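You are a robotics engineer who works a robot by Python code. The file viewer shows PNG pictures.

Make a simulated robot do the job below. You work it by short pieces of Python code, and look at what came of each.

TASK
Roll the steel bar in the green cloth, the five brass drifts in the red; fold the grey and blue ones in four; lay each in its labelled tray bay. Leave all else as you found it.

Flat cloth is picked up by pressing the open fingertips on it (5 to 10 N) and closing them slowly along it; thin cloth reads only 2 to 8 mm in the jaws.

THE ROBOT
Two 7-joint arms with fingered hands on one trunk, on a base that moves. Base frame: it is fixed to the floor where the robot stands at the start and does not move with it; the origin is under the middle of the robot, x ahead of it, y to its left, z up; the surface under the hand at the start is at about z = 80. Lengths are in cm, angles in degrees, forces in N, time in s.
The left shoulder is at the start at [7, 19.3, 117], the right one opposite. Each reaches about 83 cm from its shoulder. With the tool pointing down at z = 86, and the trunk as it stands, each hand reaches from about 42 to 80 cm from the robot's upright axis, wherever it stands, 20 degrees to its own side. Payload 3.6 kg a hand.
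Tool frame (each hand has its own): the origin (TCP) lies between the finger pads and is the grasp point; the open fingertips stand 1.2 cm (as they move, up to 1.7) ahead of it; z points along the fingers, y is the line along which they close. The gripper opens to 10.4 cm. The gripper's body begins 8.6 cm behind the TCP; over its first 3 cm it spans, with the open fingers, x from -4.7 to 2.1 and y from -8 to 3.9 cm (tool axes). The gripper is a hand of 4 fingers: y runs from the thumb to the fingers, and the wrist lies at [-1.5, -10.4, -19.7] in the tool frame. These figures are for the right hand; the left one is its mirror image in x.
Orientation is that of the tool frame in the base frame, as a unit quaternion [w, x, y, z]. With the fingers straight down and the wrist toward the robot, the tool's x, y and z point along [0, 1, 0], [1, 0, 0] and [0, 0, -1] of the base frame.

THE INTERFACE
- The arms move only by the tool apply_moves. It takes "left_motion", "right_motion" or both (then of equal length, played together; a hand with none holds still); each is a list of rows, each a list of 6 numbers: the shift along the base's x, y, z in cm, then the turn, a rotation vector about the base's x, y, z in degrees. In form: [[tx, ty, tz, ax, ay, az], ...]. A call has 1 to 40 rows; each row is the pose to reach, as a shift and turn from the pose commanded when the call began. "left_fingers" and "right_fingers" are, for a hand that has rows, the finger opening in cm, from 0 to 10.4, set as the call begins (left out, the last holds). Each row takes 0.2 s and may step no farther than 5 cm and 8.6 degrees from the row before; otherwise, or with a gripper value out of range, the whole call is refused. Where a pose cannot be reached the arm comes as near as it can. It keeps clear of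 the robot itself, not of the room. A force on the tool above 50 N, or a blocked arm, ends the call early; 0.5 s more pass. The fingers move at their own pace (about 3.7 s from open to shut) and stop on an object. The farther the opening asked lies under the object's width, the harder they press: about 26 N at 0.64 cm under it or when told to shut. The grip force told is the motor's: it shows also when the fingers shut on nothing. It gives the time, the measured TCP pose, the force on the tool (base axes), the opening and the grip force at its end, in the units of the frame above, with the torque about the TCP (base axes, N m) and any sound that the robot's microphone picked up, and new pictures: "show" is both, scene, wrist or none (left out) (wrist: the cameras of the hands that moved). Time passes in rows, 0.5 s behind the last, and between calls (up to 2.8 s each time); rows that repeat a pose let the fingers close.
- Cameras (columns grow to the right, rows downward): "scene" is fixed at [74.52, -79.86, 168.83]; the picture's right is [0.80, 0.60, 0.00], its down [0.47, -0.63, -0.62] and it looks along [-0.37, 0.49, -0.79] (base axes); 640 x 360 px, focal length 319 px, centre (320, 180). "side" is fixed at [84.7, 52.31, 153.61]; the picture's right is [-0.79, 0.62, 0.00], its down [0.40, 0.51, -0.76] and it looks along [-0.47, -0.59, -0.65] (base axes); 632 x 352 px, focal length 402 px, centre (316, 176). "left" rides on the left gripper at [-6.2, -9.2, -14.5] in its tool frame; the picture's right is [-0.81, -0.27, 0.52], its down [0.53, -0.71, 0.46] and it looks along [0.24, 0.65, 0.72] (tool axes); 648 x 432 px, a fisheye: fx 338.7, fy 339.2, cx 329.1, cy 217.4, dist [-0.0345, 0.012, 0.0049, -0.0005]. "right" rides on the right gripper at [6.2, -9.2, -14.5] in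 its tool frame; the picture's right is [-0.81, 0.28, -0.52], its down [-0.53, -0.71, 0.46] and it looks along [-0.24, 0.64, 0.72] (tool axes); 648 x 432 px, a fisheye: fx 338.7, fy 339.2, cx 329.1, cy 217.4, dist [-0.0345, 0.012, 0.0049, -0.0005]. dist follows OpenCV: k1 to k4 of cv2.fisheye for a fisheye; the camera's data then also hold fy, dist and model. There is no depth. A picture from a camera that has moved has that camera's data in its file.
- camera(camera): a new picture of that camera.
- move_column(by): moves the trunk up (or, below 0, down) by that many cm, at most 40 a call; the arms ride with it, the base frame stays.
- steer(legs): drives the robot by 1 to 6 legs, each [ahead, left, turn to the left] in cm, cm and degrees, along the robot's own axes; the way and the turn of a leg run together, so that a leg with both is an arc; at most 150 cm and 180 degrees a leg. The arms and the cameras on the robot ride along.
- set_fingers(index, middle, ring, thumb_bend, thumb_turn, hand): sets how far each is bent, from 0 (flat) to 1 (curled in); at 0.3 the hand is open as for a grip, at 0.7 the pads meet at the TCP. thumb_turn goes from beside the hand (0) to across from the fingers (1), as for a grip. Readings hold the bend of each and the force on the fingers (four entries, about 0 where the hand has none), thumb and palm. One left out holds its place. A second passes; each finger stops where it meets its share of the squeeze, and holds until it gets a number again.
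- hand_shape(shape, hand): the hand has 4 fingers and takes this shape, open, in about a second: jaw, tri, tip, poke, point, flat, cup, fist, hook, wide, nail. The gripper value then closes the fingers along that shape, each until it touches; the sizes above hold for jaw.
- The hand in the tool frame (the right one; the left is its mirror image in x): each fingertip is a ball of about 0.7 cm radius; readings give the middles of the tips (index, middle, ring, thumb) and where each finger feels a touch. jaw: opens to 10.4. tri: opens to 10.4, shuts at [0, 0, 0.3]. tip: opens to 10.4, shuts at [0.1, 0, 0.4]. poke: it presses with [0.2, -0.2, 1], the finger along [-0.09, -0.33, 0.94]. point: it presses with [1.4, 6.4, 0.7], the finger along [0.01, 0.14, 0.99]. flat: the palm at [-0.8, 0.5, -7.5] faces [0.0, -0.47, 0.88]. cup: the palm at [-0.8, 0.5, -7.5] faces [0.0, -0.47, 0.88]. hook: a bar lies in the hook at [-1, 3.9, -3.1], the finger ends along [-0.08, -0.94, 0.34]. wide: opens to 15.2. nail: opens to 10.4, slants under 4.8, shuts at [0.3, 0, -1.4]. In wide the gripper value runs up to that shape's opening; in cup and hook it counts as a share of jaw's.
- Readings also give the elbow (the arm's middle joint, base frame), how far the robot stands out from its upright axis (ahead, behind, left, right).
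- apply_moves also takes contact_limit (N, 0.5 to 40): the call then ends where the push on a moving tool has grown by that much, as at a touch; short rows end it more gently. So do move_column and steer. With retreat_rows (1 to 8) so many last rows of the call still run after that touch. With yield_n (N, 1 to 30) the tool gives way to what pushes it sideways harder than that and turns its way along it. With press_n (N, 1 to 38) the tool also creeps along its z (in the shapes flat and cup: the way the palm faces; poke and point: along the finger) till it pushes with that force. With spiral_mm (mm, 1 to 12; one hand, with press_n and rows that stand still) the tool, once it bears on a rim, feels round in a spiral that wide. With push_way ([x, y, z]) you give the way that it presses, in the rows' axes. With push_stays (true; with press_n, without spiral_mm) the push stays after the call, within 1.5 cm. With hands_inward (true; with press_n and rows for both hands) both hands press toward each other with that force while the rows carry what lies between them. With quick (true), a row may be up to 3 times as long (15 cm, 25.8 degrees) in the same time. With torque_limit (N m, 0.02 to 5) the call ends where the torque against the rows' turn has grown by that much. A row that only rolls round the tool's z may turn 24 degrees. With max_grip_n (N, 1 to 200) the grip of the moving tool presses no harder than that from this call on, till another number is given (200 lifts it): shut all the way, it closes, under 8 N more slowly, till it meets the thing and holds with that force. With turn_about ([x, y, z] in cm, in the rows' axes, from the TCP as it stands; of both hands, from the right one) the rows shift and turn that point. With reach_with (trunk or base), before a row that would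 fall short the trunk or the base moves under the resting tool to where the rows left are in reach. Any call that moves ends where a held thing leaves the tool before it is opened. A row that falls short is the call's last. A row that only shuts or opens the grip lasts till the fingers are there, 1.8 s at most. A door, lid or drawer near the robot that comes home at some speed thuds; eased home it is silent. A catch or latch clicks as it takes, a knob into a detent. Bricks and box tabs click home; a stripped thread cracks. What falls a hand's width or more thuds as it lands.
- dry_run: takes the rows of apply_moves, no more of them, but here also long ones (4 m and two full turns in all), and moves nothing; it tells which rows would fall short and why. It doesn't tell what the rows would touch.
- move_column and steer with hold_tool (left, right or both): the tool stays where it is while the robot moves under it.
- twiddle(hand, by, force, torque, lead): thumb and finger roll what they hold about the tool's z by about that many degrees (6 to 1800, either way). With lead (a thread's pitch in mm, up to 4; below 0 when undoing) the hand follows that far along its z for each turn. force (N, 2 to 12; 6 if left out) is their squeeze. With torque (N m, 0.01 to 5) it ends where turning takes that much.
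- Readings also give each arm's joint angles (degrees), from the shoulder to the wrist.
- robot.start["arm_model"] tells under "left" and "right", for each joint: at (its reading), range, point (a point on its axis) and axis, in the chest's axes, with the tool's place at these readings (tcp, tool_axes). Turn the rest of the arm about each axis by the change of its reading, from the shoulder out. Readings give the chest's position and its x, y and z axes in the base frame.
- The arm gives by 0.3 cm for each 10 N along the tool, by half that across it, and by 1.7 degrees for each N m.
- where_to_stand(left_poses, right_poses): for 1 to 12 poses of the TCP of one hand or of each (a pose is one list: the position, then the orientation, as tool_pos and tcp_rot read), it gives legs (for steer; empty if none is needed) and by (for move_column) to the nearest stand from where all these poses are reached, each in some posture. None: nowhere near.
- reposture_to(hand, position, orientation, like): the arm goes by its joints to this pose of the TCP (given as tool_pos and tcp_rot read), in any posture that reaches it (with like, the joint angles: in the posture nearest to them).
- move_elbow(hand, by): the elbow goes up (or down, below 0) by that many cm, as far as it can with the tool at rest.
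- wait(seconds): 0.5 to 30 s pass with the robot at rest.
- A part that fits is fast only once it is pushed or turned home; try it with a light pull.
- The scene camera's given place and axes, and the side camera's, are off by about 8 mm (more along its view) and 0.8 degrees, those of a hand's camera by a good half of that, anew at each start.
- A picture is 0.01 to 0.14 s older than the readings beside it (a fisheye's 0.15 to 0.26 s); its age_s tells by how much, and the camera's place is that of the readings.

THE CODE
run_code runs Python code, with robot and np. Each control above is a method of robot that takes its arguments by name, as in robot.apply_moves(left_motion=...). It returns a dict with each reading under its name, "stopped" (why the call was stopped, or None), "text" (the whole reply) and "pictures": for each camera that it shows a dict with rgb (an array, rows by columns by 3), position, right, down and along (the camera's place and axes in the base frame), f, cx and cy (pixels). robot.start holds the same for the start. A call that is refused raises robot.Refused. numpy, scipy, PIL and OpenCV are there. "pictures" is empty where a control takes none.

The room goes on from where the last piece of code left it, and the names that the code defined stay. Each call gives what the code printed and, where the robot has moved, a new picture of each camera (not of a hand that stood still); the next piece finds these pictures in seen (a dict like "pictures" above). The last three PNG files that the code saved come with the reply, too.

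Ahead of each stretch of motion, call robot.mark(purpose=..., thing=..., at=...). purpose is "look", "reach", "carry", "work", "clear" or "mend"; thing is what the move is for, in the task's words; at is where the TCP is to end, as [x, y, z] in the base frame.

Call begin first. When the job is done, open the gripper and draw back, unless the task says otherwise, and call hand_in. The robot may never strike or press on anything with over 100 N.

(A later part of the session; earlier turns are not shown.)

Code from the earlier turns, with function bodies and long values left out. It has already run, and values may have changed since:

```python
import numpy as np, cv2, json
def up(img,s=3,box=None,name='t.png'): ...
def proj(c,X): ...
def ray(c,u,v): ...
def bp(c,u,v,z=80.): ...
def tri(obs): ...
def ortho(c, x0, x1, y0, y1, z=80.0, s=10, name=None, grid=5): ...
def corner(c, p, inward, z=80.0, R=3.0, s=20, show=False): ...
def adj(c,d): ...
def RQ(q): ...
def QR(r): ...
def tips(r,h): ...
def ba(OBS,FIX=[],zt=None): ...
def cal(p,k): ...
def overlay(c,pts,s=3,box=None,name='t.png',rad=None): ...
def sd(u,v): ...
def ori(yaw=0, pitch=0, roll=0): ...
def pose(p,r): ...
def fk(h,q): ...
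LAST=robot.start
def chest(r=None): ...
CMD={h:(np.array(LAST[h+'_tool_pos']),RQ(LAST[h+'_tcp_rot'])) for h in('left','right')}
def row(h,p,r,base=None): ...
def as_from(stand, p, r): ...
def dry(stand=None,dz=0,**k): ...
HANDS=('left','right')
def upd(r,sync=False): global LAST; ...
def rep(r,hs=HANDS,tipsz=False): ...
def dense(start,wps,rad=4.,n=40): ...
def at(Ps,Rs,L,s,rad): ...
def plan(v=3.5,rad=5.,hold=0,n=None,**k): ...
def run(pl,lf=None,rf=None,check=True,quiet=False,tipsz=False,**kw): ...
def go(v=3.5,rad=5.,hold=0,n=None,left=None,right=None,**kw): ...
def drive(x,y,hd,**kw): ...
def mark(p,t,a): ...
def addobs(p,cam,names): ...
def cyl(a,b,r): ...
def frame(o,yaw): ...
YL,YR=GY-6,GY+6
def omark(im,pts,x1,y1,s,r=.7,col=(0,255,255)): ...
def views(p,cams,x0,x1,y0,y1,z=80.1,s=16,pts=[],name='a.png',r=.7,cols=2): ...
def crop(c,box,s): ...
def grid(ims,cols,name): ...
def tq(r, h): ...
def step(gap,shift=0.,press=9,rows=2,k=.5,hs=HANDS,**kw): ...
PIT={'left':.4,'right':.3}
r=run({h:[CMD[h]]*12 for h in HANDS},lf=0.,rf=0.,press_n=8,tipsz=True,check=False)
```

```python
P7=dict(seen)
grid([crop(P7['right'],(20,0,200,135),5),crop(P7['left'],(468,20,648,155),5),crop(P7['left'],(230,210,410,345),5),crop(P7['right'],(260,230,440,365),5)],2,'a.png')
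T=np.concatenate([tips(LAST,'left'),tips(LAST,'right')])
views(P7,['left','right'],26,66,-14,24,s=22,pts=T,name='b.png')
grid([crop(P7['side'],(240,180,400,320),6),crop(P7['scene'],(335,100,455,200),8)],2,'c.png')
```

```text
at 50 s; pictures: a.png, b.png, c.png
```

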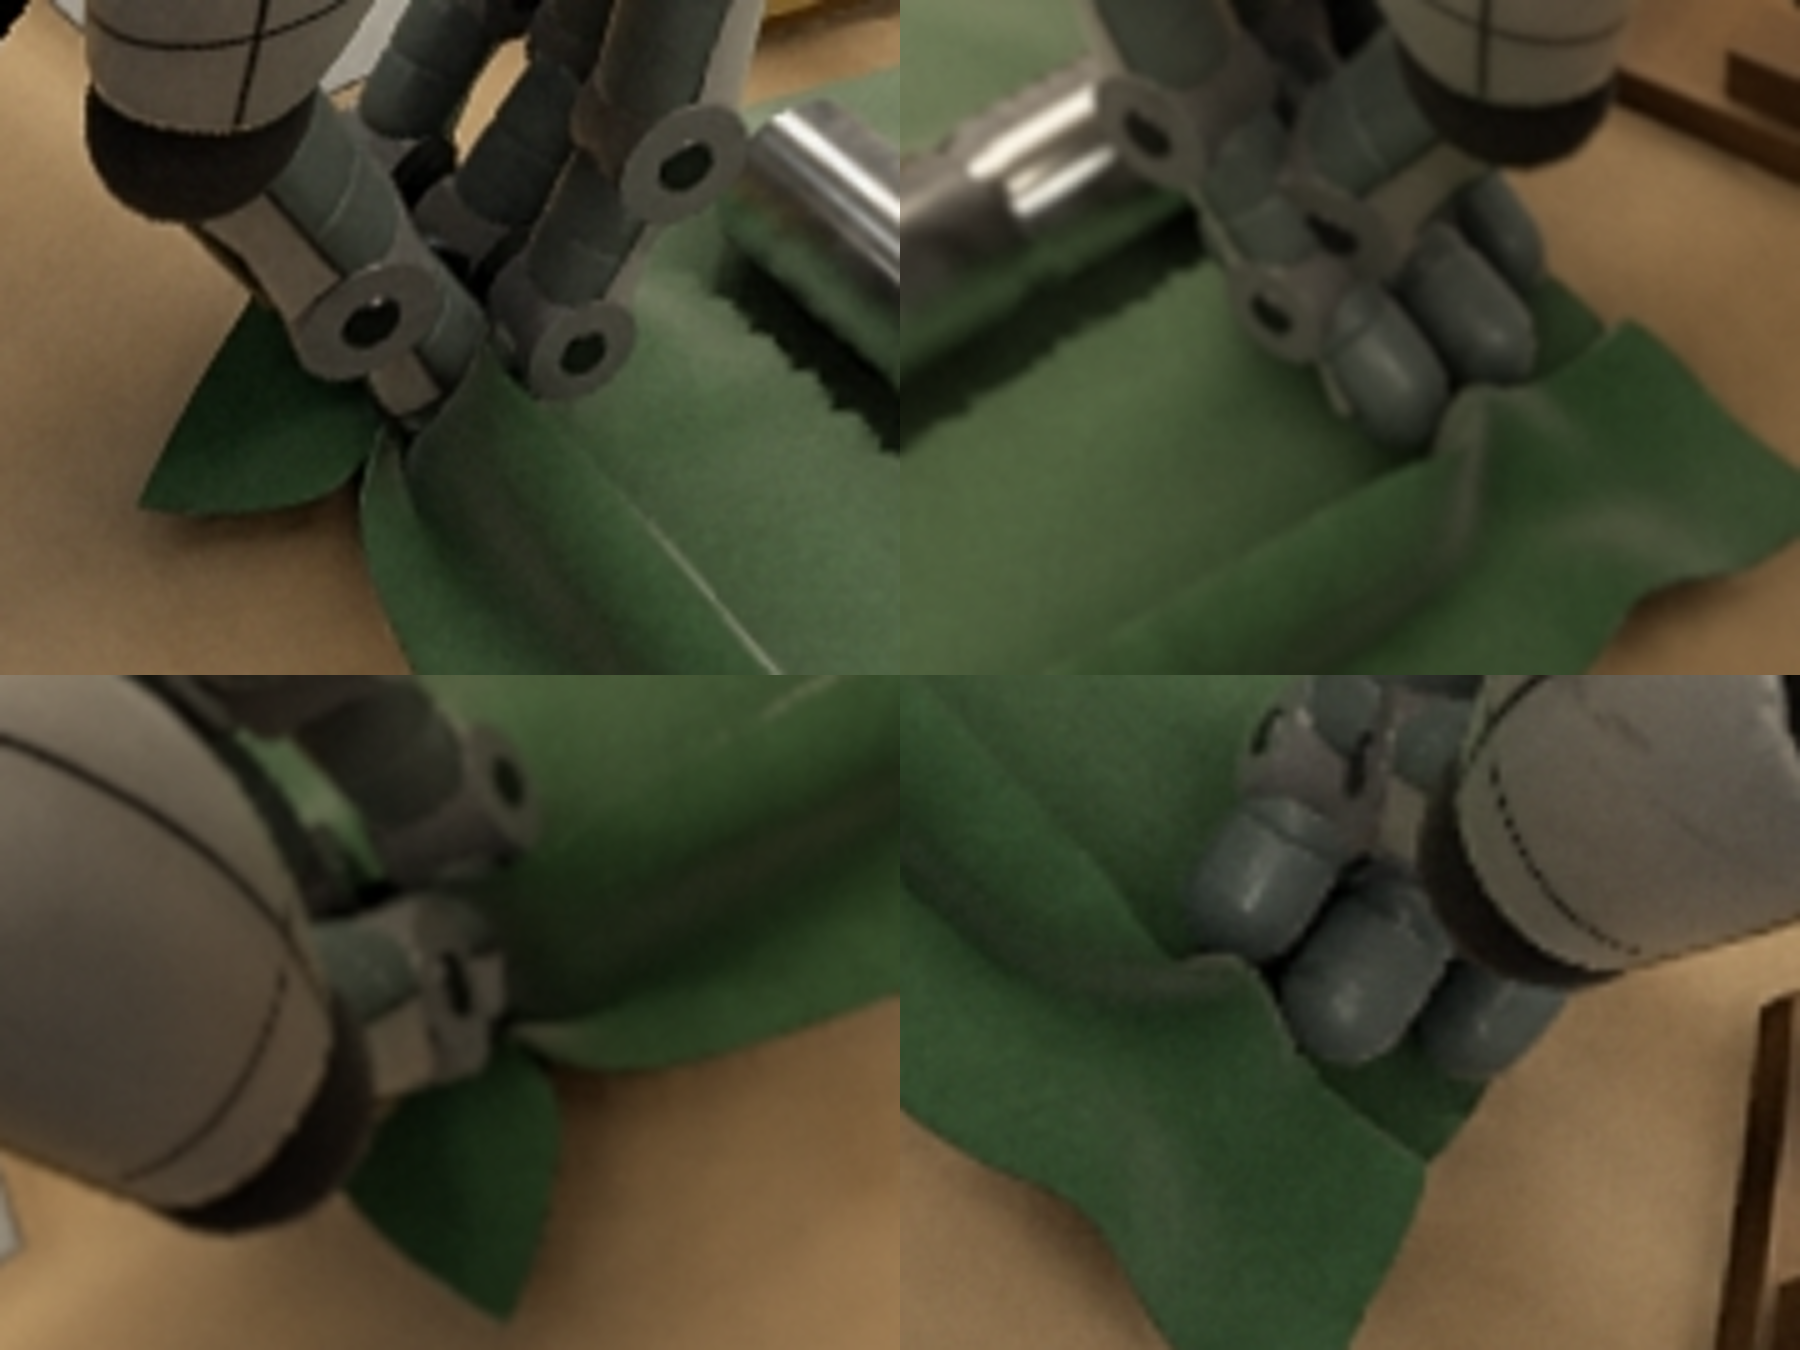

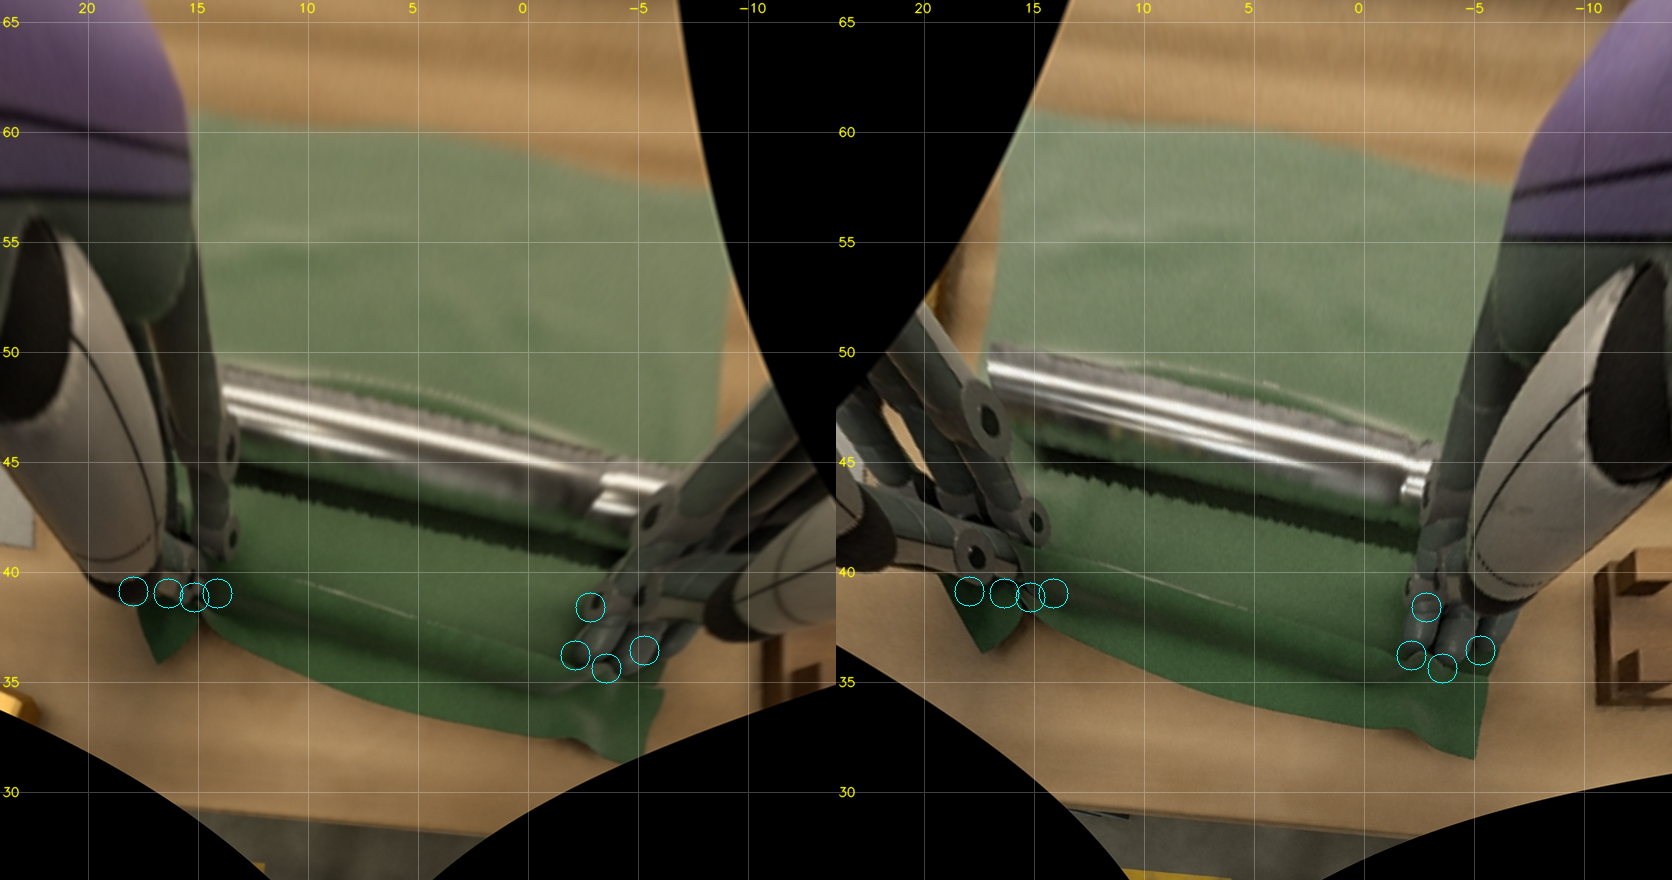

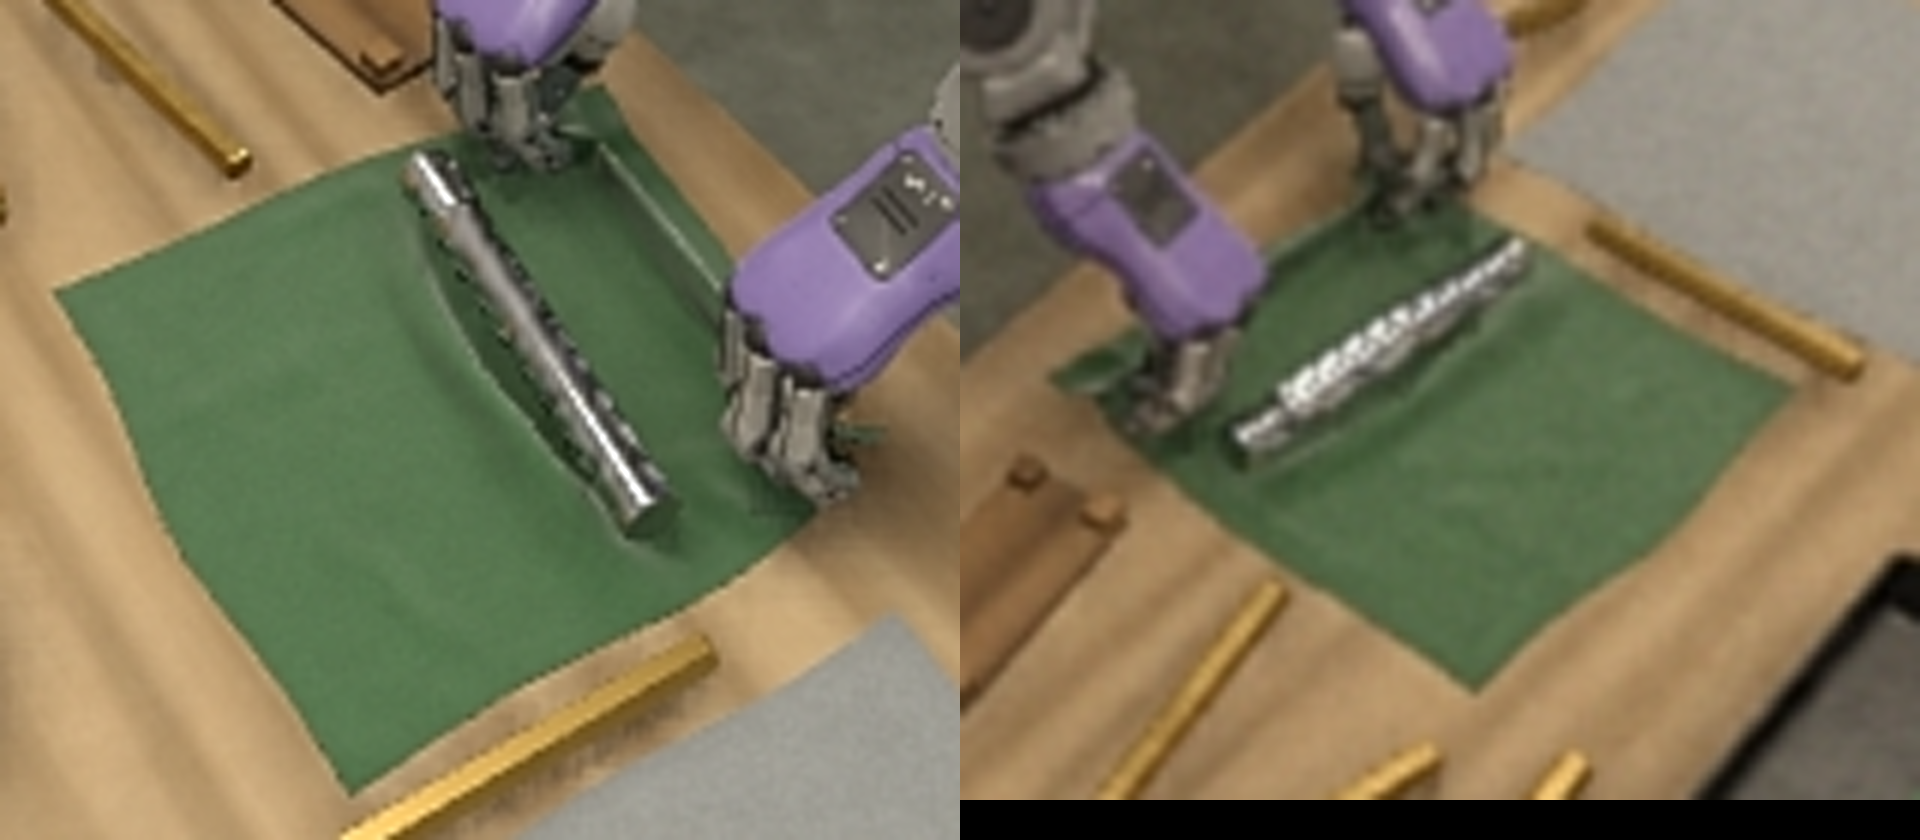

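```python
mark('mend','green cloth',[35.4,-2.2,81.2])
p,R_=CMD['right']
r=run({'right':[(p+[.2,0,1.2],R_),(p+[.2,0,2.2],R_)]},tipsz=True,check=False)
r=run({'right':[CMD['right']]},rf=3.0,tipsz=True,check=False)
```

```text
t 52.6 stopped None base [-12.34, 12.08, -6.2] chest [-7.2, 11.67, 117.97]
  right [36.59, -2.5, 82.56] F [-0.2, 0.2, 0.1] T [-0.03, -0.02, -0.02] gap 0.0 grip 2.6 ff [0.1, 0.0, 0.1, 0.1, 0.0, 0.1] q [53.6, 26.9, -38.7, 115.6, 15.9, -87.0, 39.6]
    tips [[0.8, 0.29, -0.06], [-1.22, -0.06, 0.07], [-2.79, 0.43, 0.04], [-0.06, 1.26, -0.34]] world [[36.88, -1.7, 82.62], [36.53, -3.72, 82.48], [37.01, -5.29, 82.5], [37.85, -2.57, 82.89]]
t 54.1 stopped None base [-12.34, 12.08, -6.2] chest [-7.2, 11.67, 117.97]
  right [36.59, -2.51, 82.56] F [-0.2, 0.1, 0.1] T [-0.01, -0.02, -0.01] gap 3.13 grip 0.1 ff [0.0, 0.0, 0.1, 0.1, 0.0, 0.1] q [53.6, 26.9, -38.7, 115.6, 15.9, -87.0, 39.6]
    tips [[0.67, 2.21, 0.36], [-1.49, 2.23, 0.3], [-2.76, 2.18, 0.05], [-0.12, -2.37, 0.28]] world [[38.8, -1.84, 82.2], [38.81, -4.0, 82.25], [38.76, -5.28, 82.49], [34.22, -2.62, 82.29]]
at 54 s; pictures: scene, right, side
```

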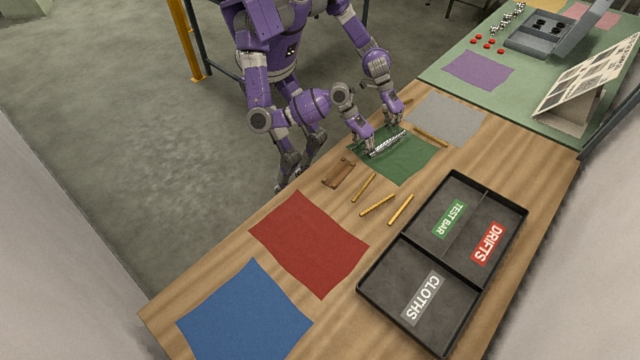

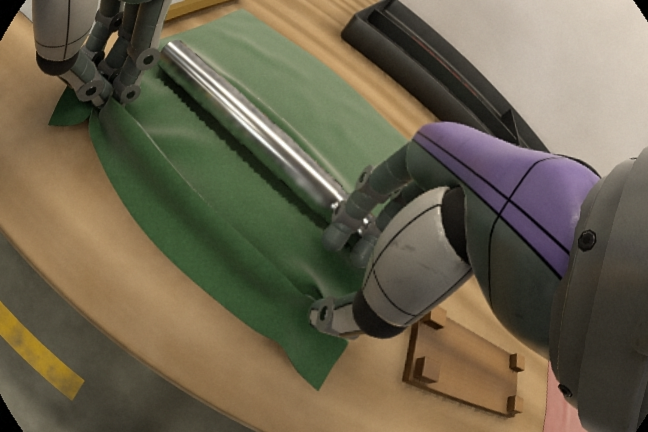

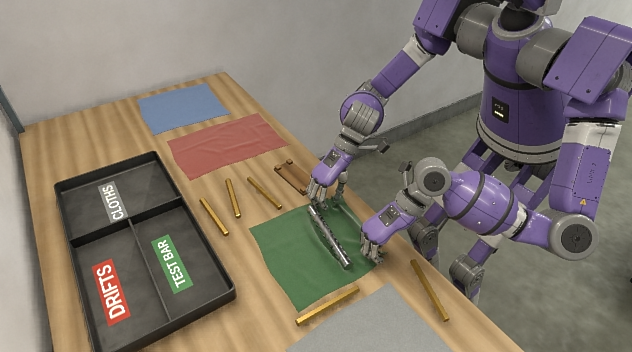

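```python
P8=dict(seen);P8['left']=robot.camera(camera='left')['pictures']['left']
def sync():
    for h in HANDS: CMD[h]=(np.array(LAST[h+'_tool_pos']),RQ(LAST[h+'_tcp_rot']))
sync()
T=np.concatenate([tips(LAST,'left'),tips(LAST,'right')])
views(P8,['left','right'],26,50,-12,22,s=26,pts=T,name='b.png')
grid([crop(P8['right'],(20,20,200,155),5),crop(P8['left'],(468,20,648,155),5),crop(P8['left'],(230,210,410,345),5),crop(P8['right'],(230,255,410,390),5)],2,'a.png')
```

```text
at 54 s; pictures: b.png, a.png
```

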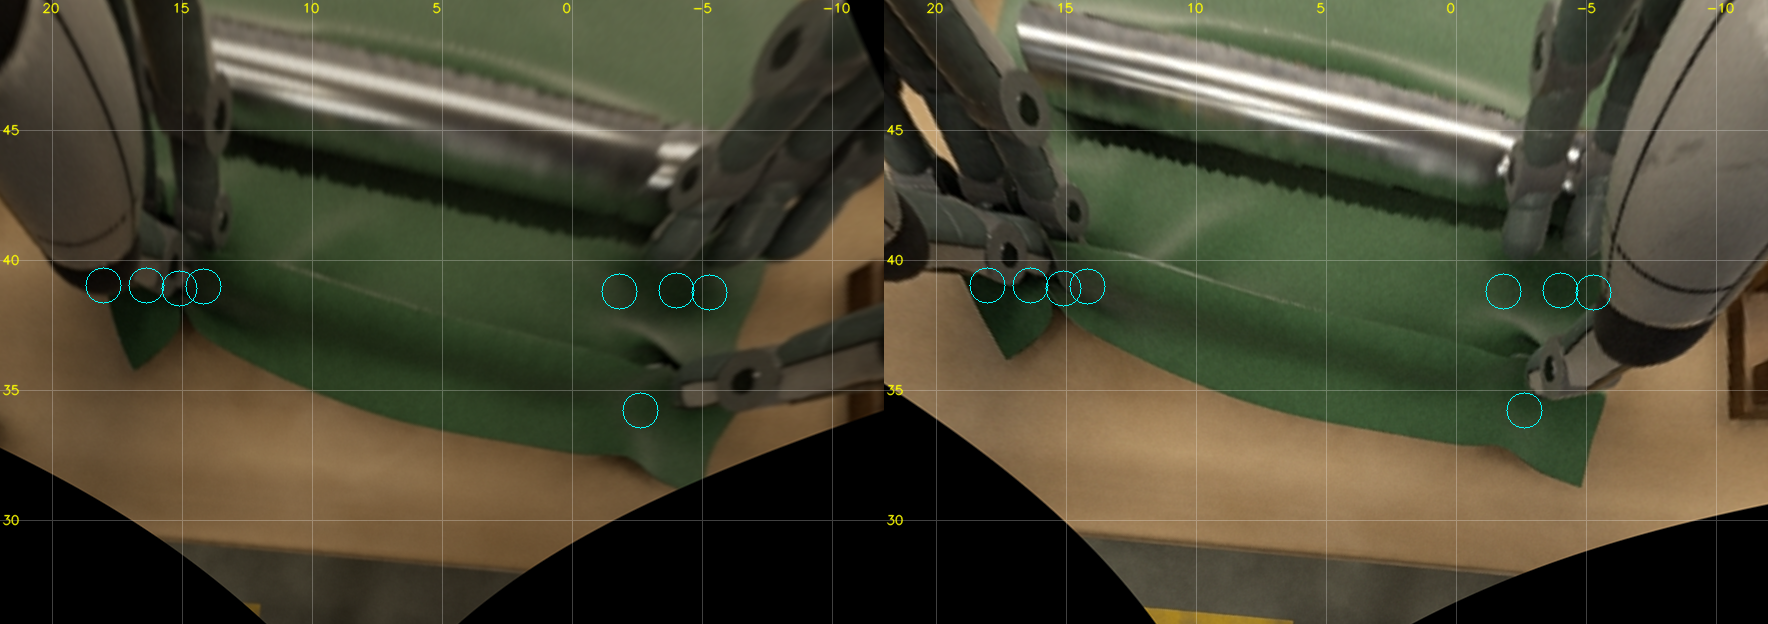

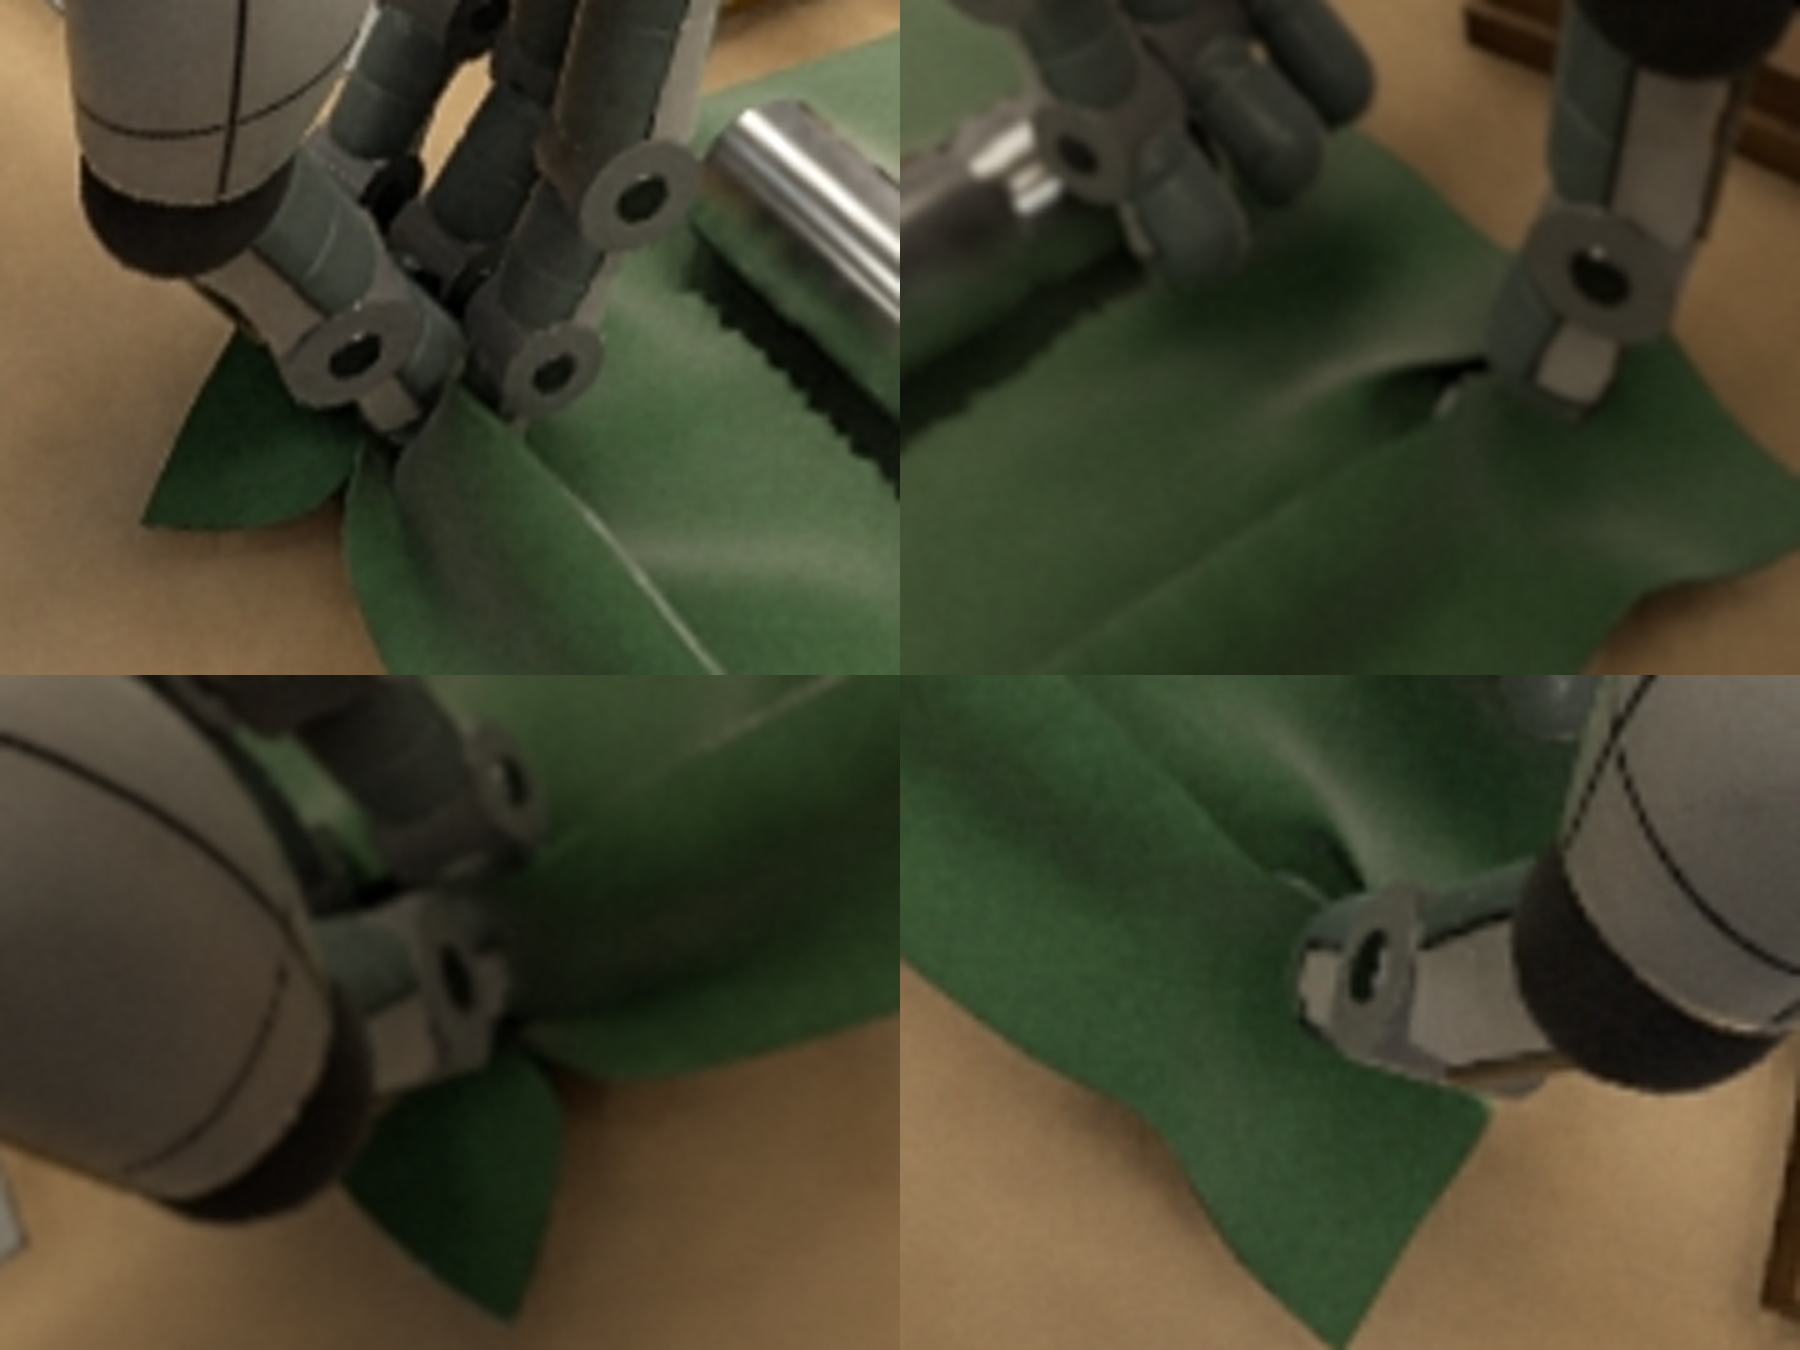

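```python
PIT['right']=.2
t=np.array([35.6,-1.7,81.2])
r=run({'right':[(t+[.2,-.1,1.],ori(YR,.2)),(t+[0,0,.3],ori(YR,.2))]+[(t,ori(YR,.2))]*4},press_n=6,tipsz=True,check=False);print(tq(r,'right'))
```

```text
t 55.8 stopped None base [-12.33, 12.08, -6.2] chest [-7.21, 11.68, 117.96]
  right [35.68, -1.66, 81.16] F [0.5, -0.3, 3.9] T [0.01, -0.07, 0.0] gap 2.45 grip 2.6 ff [0.0, 0.1, 0.0, 0.0, 0.0, 0.0] q [51.2, 26.4, -40.2, 116.2, 12.6, -85.7, 40.7]
    tips [[0.64, 1.81, 0.34], [-1.1, 1.94, 0.3], [-2.76, 1.75, -0.04], [0.08, -1.27, 0.08]] world [[37.49, -1.02, 80.83], [37.62, -2.76, 80.87], [37.43, -4.42, 81.21], [34.41, -1.58, 81.07]]
-0.06998579592277057
at 56 s; pictures: scene, right, side
```

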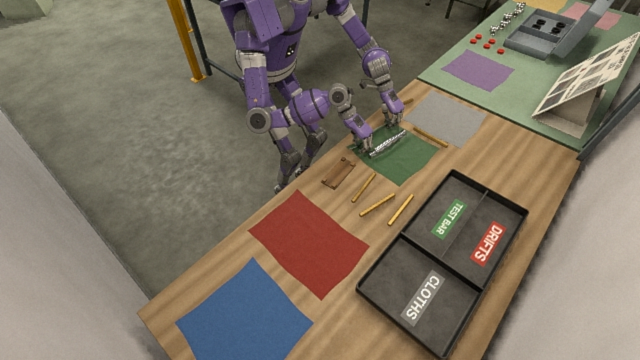

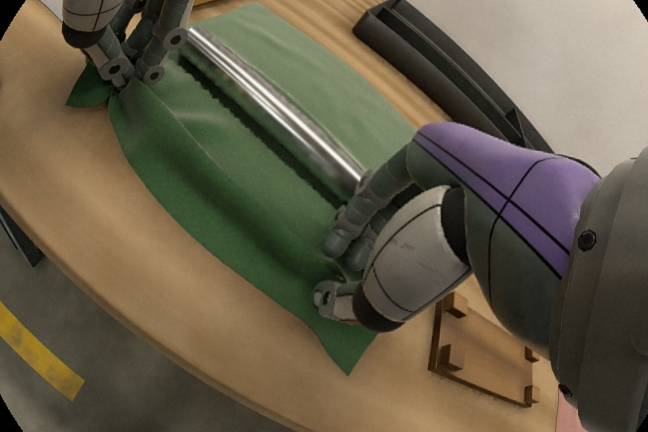

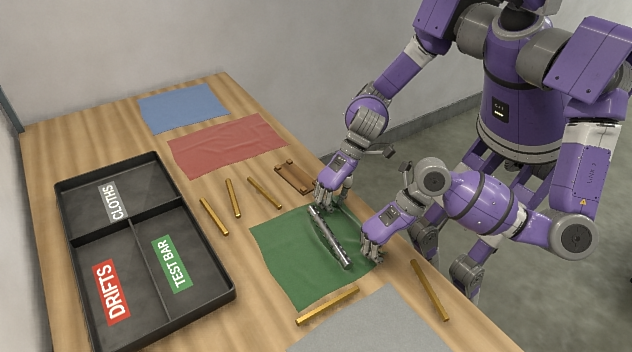

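```python
mark('work','green cloth',CMD['right'][0])
r=run({'right':[(CMD['right'][0],ori(YR,1.0))]*10},rf=0.,press_n=5,max_grip_n=7,tipsz=True,check=False);print(tq(r,'right'))
```

```text
t 58.2 stopped None base [-12.33, 12.08, -6.2] chest [-7.21, 11.68, 117.97]
  right [35.77, -1.7, 81.11] F [2.2, 0.4, 4.9] T [0.02, -0.07, -0.02] gap 1.66 grip 7.5 ff [0.0, 0.1, 0.0, 0.0, 0.0, 0.0] q [50.8, 26.6, -40.2, 116.4, 12.1, -84.7, 40.9]
    tips [[0.59, 1.36, 0.3], [-1.11, 1.3, 0.38], [-2.72, 1.03, -0.01], [0.11, -0.65, 0.01]] world [[37.14, -1.11, 80.84], [37.07, -2.81, 80.75], [36.79, -4.42, 81.13], [35.12, -1.59, 81.09]]
-0.07000056011202242
at 58 s; pictures: scene, right, side
```

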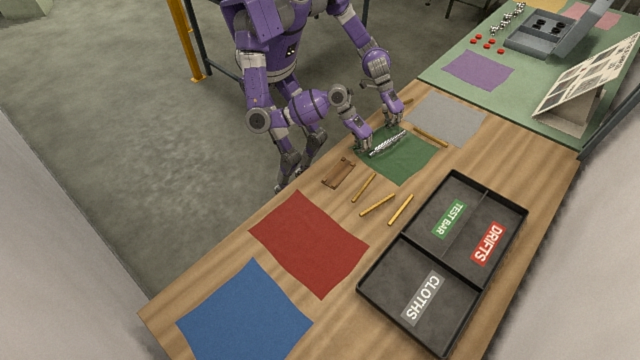

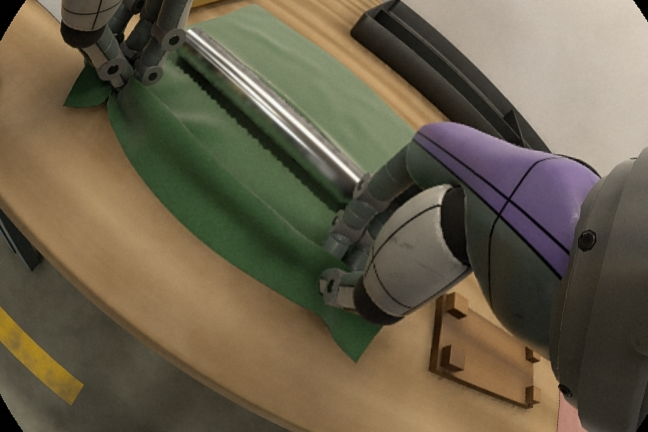

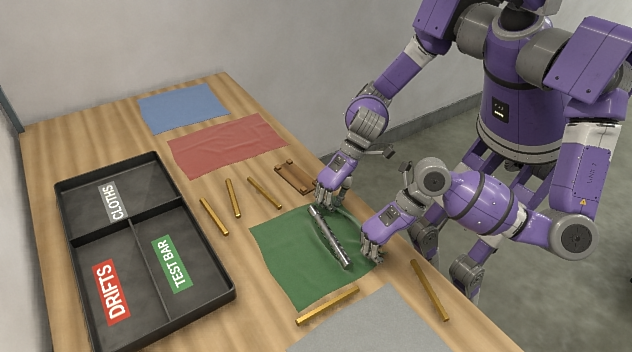

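```python
sync()
U=np.array([np.cos(np.radians(-9)),np.sin(np.radians(-9)),0]);Z=np.array([0,0,1.])
p0={h:CMD[h][0].copy() for h in HANDS}
mark('work','green cloth',p0['right']+11*U+1.5*Z)
r=go(left=[(p0['left']+.3*U+1.6*Z,ori(YL)),(p0['left']+1.8*U+3.8*Z,ori(YL))],right=[(p0['right']+.3*U+1.6*Z,ori(YR)),(p0['right']+1.8*U+3.8*Z,ori(YR))],n=7,max_grip_n=11,tipsz=True)
```

```text
t 60.8 stopped None base [-12.34, 12.08, -6.2] chest [-7.14, 11.66, 117.96]
  left [39.98, 15.07, 84.51] F [0.0, 0.2, 0.0] T [-0.04, -0.01, -0.01] gap 0.0 grip 10.8 ff [0.0, 0.0, 0.1, 0.1, 0.0, 0.0] q [58.7, 24.9, -40.1, 113.4, 17.3, -90.1, 39.8]
    tips [[-0.82, 1.12, 0.54], [1.1, 0.69, 0.38], [2.78, 0.11, -0.07], [0.02, 0.63, -0.18]] world [[40.9, 14.04, 83.95], [40.88, 16.0, 84.13], [40.67, 17.76, 84.6], [40.6, 14.96, 84.68]]
  right [37.41, -2.09, 84.63] F [-0.1, 0.2, 0.5] T [-0.05, 0.03, -0.03] gap 0.58 grip 10.8 ff [0.0, 0.0, 0.0, 0.1, 0.1, 0.0] q [56.6, 24.9, -38.3, 115.6, 16.4, -90.9, 38.6]
    tips [[0.58, 0.97, 0.31], [-1.13, 0.81, 0.3], [-2.73, 0.47, -0.01], [-0.04, -0.16, 0.18]] world [[38.38, -1.51, 84.31], [38.22, -3.22, 84.33], [37.87, -4.82, 84.66], [37.25, -2.13, 84.45]]
at 61 s; pictures: scene, right, left, side
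```

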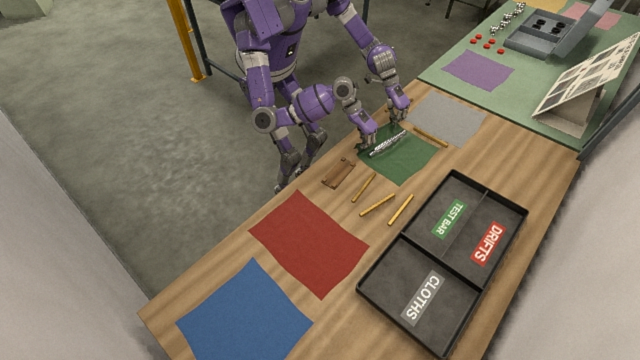

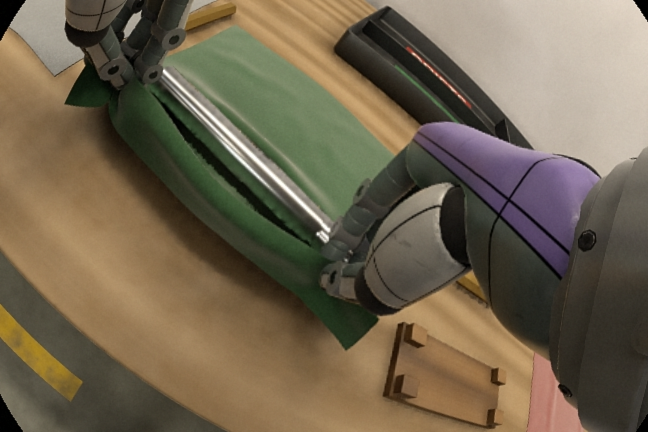

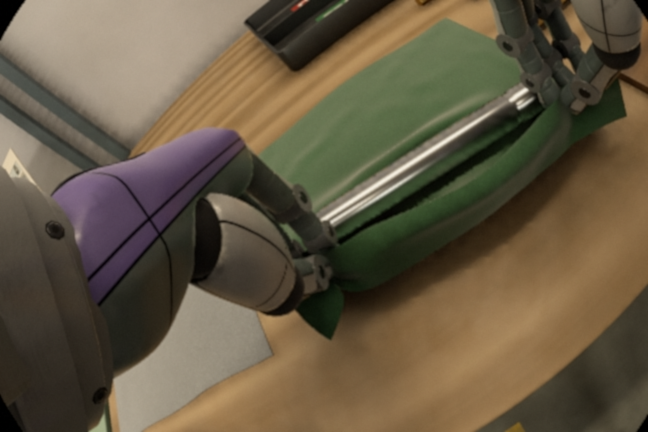

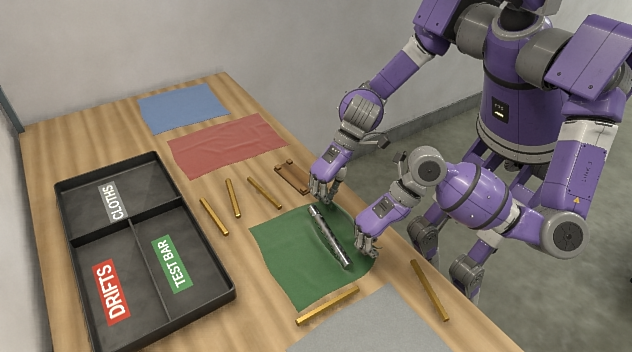

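```python
sync()
P9=dict(seen)
views(P9,['side','scene'],30,64,-14,24,z=81.3,s=22,name='b.png')
pl_,pr_=CMD['left'][0],CMD['right'][0]
r=go(left=[(pl_+3*U+.8*Z,ori(YL)),(pl_+7*U+.3*Z,ori(YL,-4)),(pl_+9.3*U-1.9*Z,ori(YL,-8))],right=[(pr_+3*U+.7*Z,ori(YR)),(pr_+7*U+.2*Z,ori(YR,-4)),(pr_+9.3*U-2*Z,ori(YR,-8))],n=14,rad=2,tipsz=True)
```

```text
t 68.1 stopped None base [-12.34, 12.08, -6.2] chest [-7.12, 11.66, 117.96]
  left [49.16, 13.56, 82.59] F [0.0, 0.2, -0.1] T [-0.04, -0.01, 0.0] gap 0.0 grip 11.4 ff [0.0, 0.0, 0.0, 0.0, 0.0, 0.0] q [72.1, 15.1, -39.4, 81.7, 23.6, -82.8, 29.4]
    tips [[-0.82, 1.12, 0.54], [1.1, 0.69, 0.38], [2.78, 0.11, -0.07], [0.02, 0.63, -0.18]] world [[50.0, 12.54, 81.91], [50.01, 14.5, 82.12], [49.86, 16.25, 82.64], [49.8, 13.44, 82.68]]
  right [46.54, -3.49, 82.57] F [-0.2, 0.2, 0.5] T [-0.06, -0.01, -0.02] gap 0.58 grip 11.1 ff [0.0, 0.1, 0.1, 0.0, 0.0, 0.0] q [70.1, 16.6, -37.2, 84.5, 23.8, -84.1, 27.8]
    tips [[0.58, 0.97, 0.31], [-1.13, 0.79, 0.17], [-2.73, 0.47, -0.01], [-0.04, -0.16, 0.18]] world [[47.46, -2.91, 82.13], [47.3, -4.62, 82.29], [47.01, -6.22, 82.51], [46.36, -3.53, 82.41]]
at 68 s; pictures: scene, right, left, side, b.png
```

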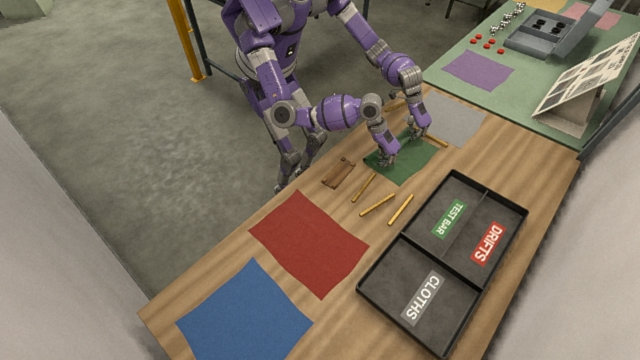

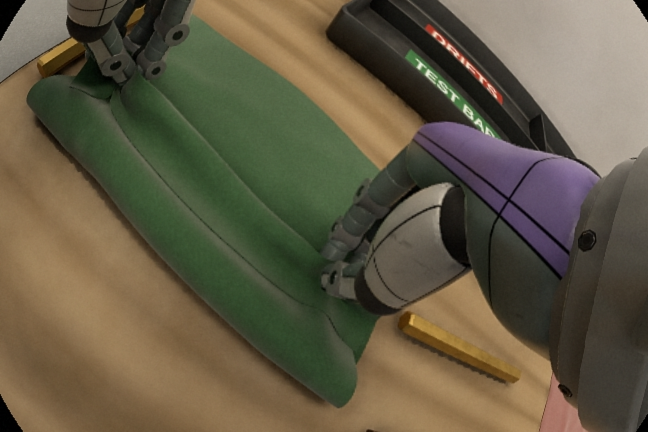

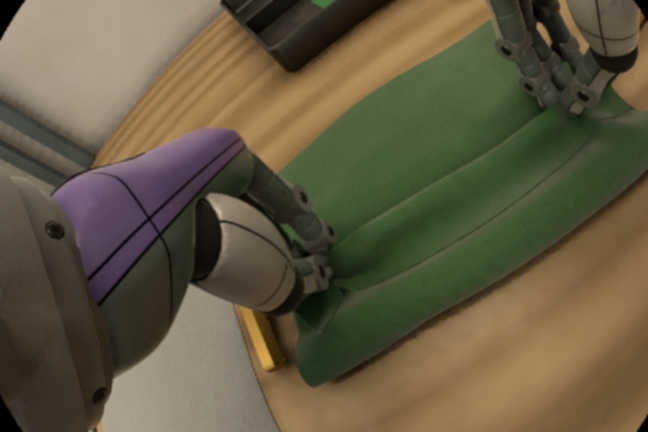

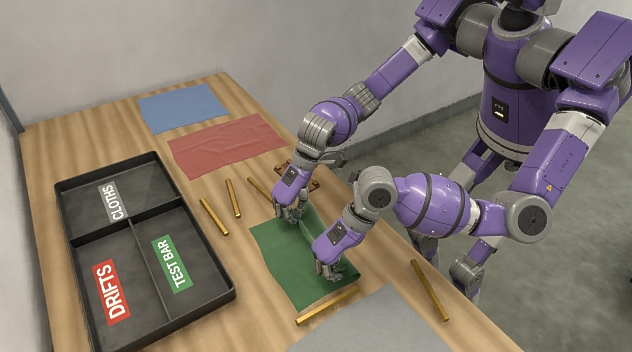

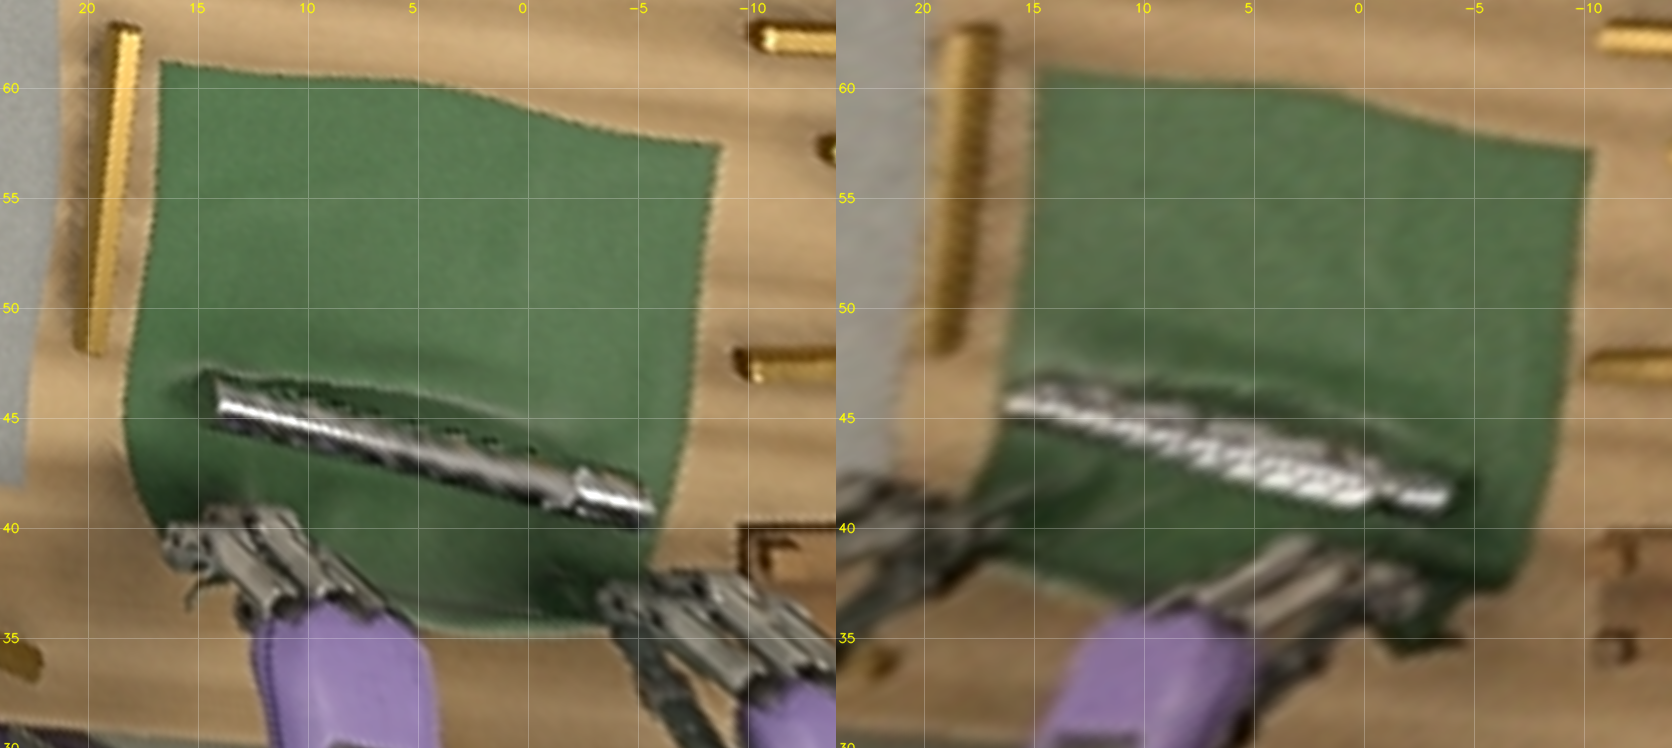

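```python
sync()
P10=dict(seen)
T=np.concatenate([tips(LAST,'left'),tips(LAST,'right')])
views(P10,['left','right','side','scene'],36,64,-14,24,z=81.5,s=22,name='b.png',pts=T)
grid([crop(P10['right'],(0,0,420,420),2.2),crop(P10['left'],(228,0,648,420),2.2)],2,'a.png')
```

```text
at 68 s; pictures: b.png, a.png
```

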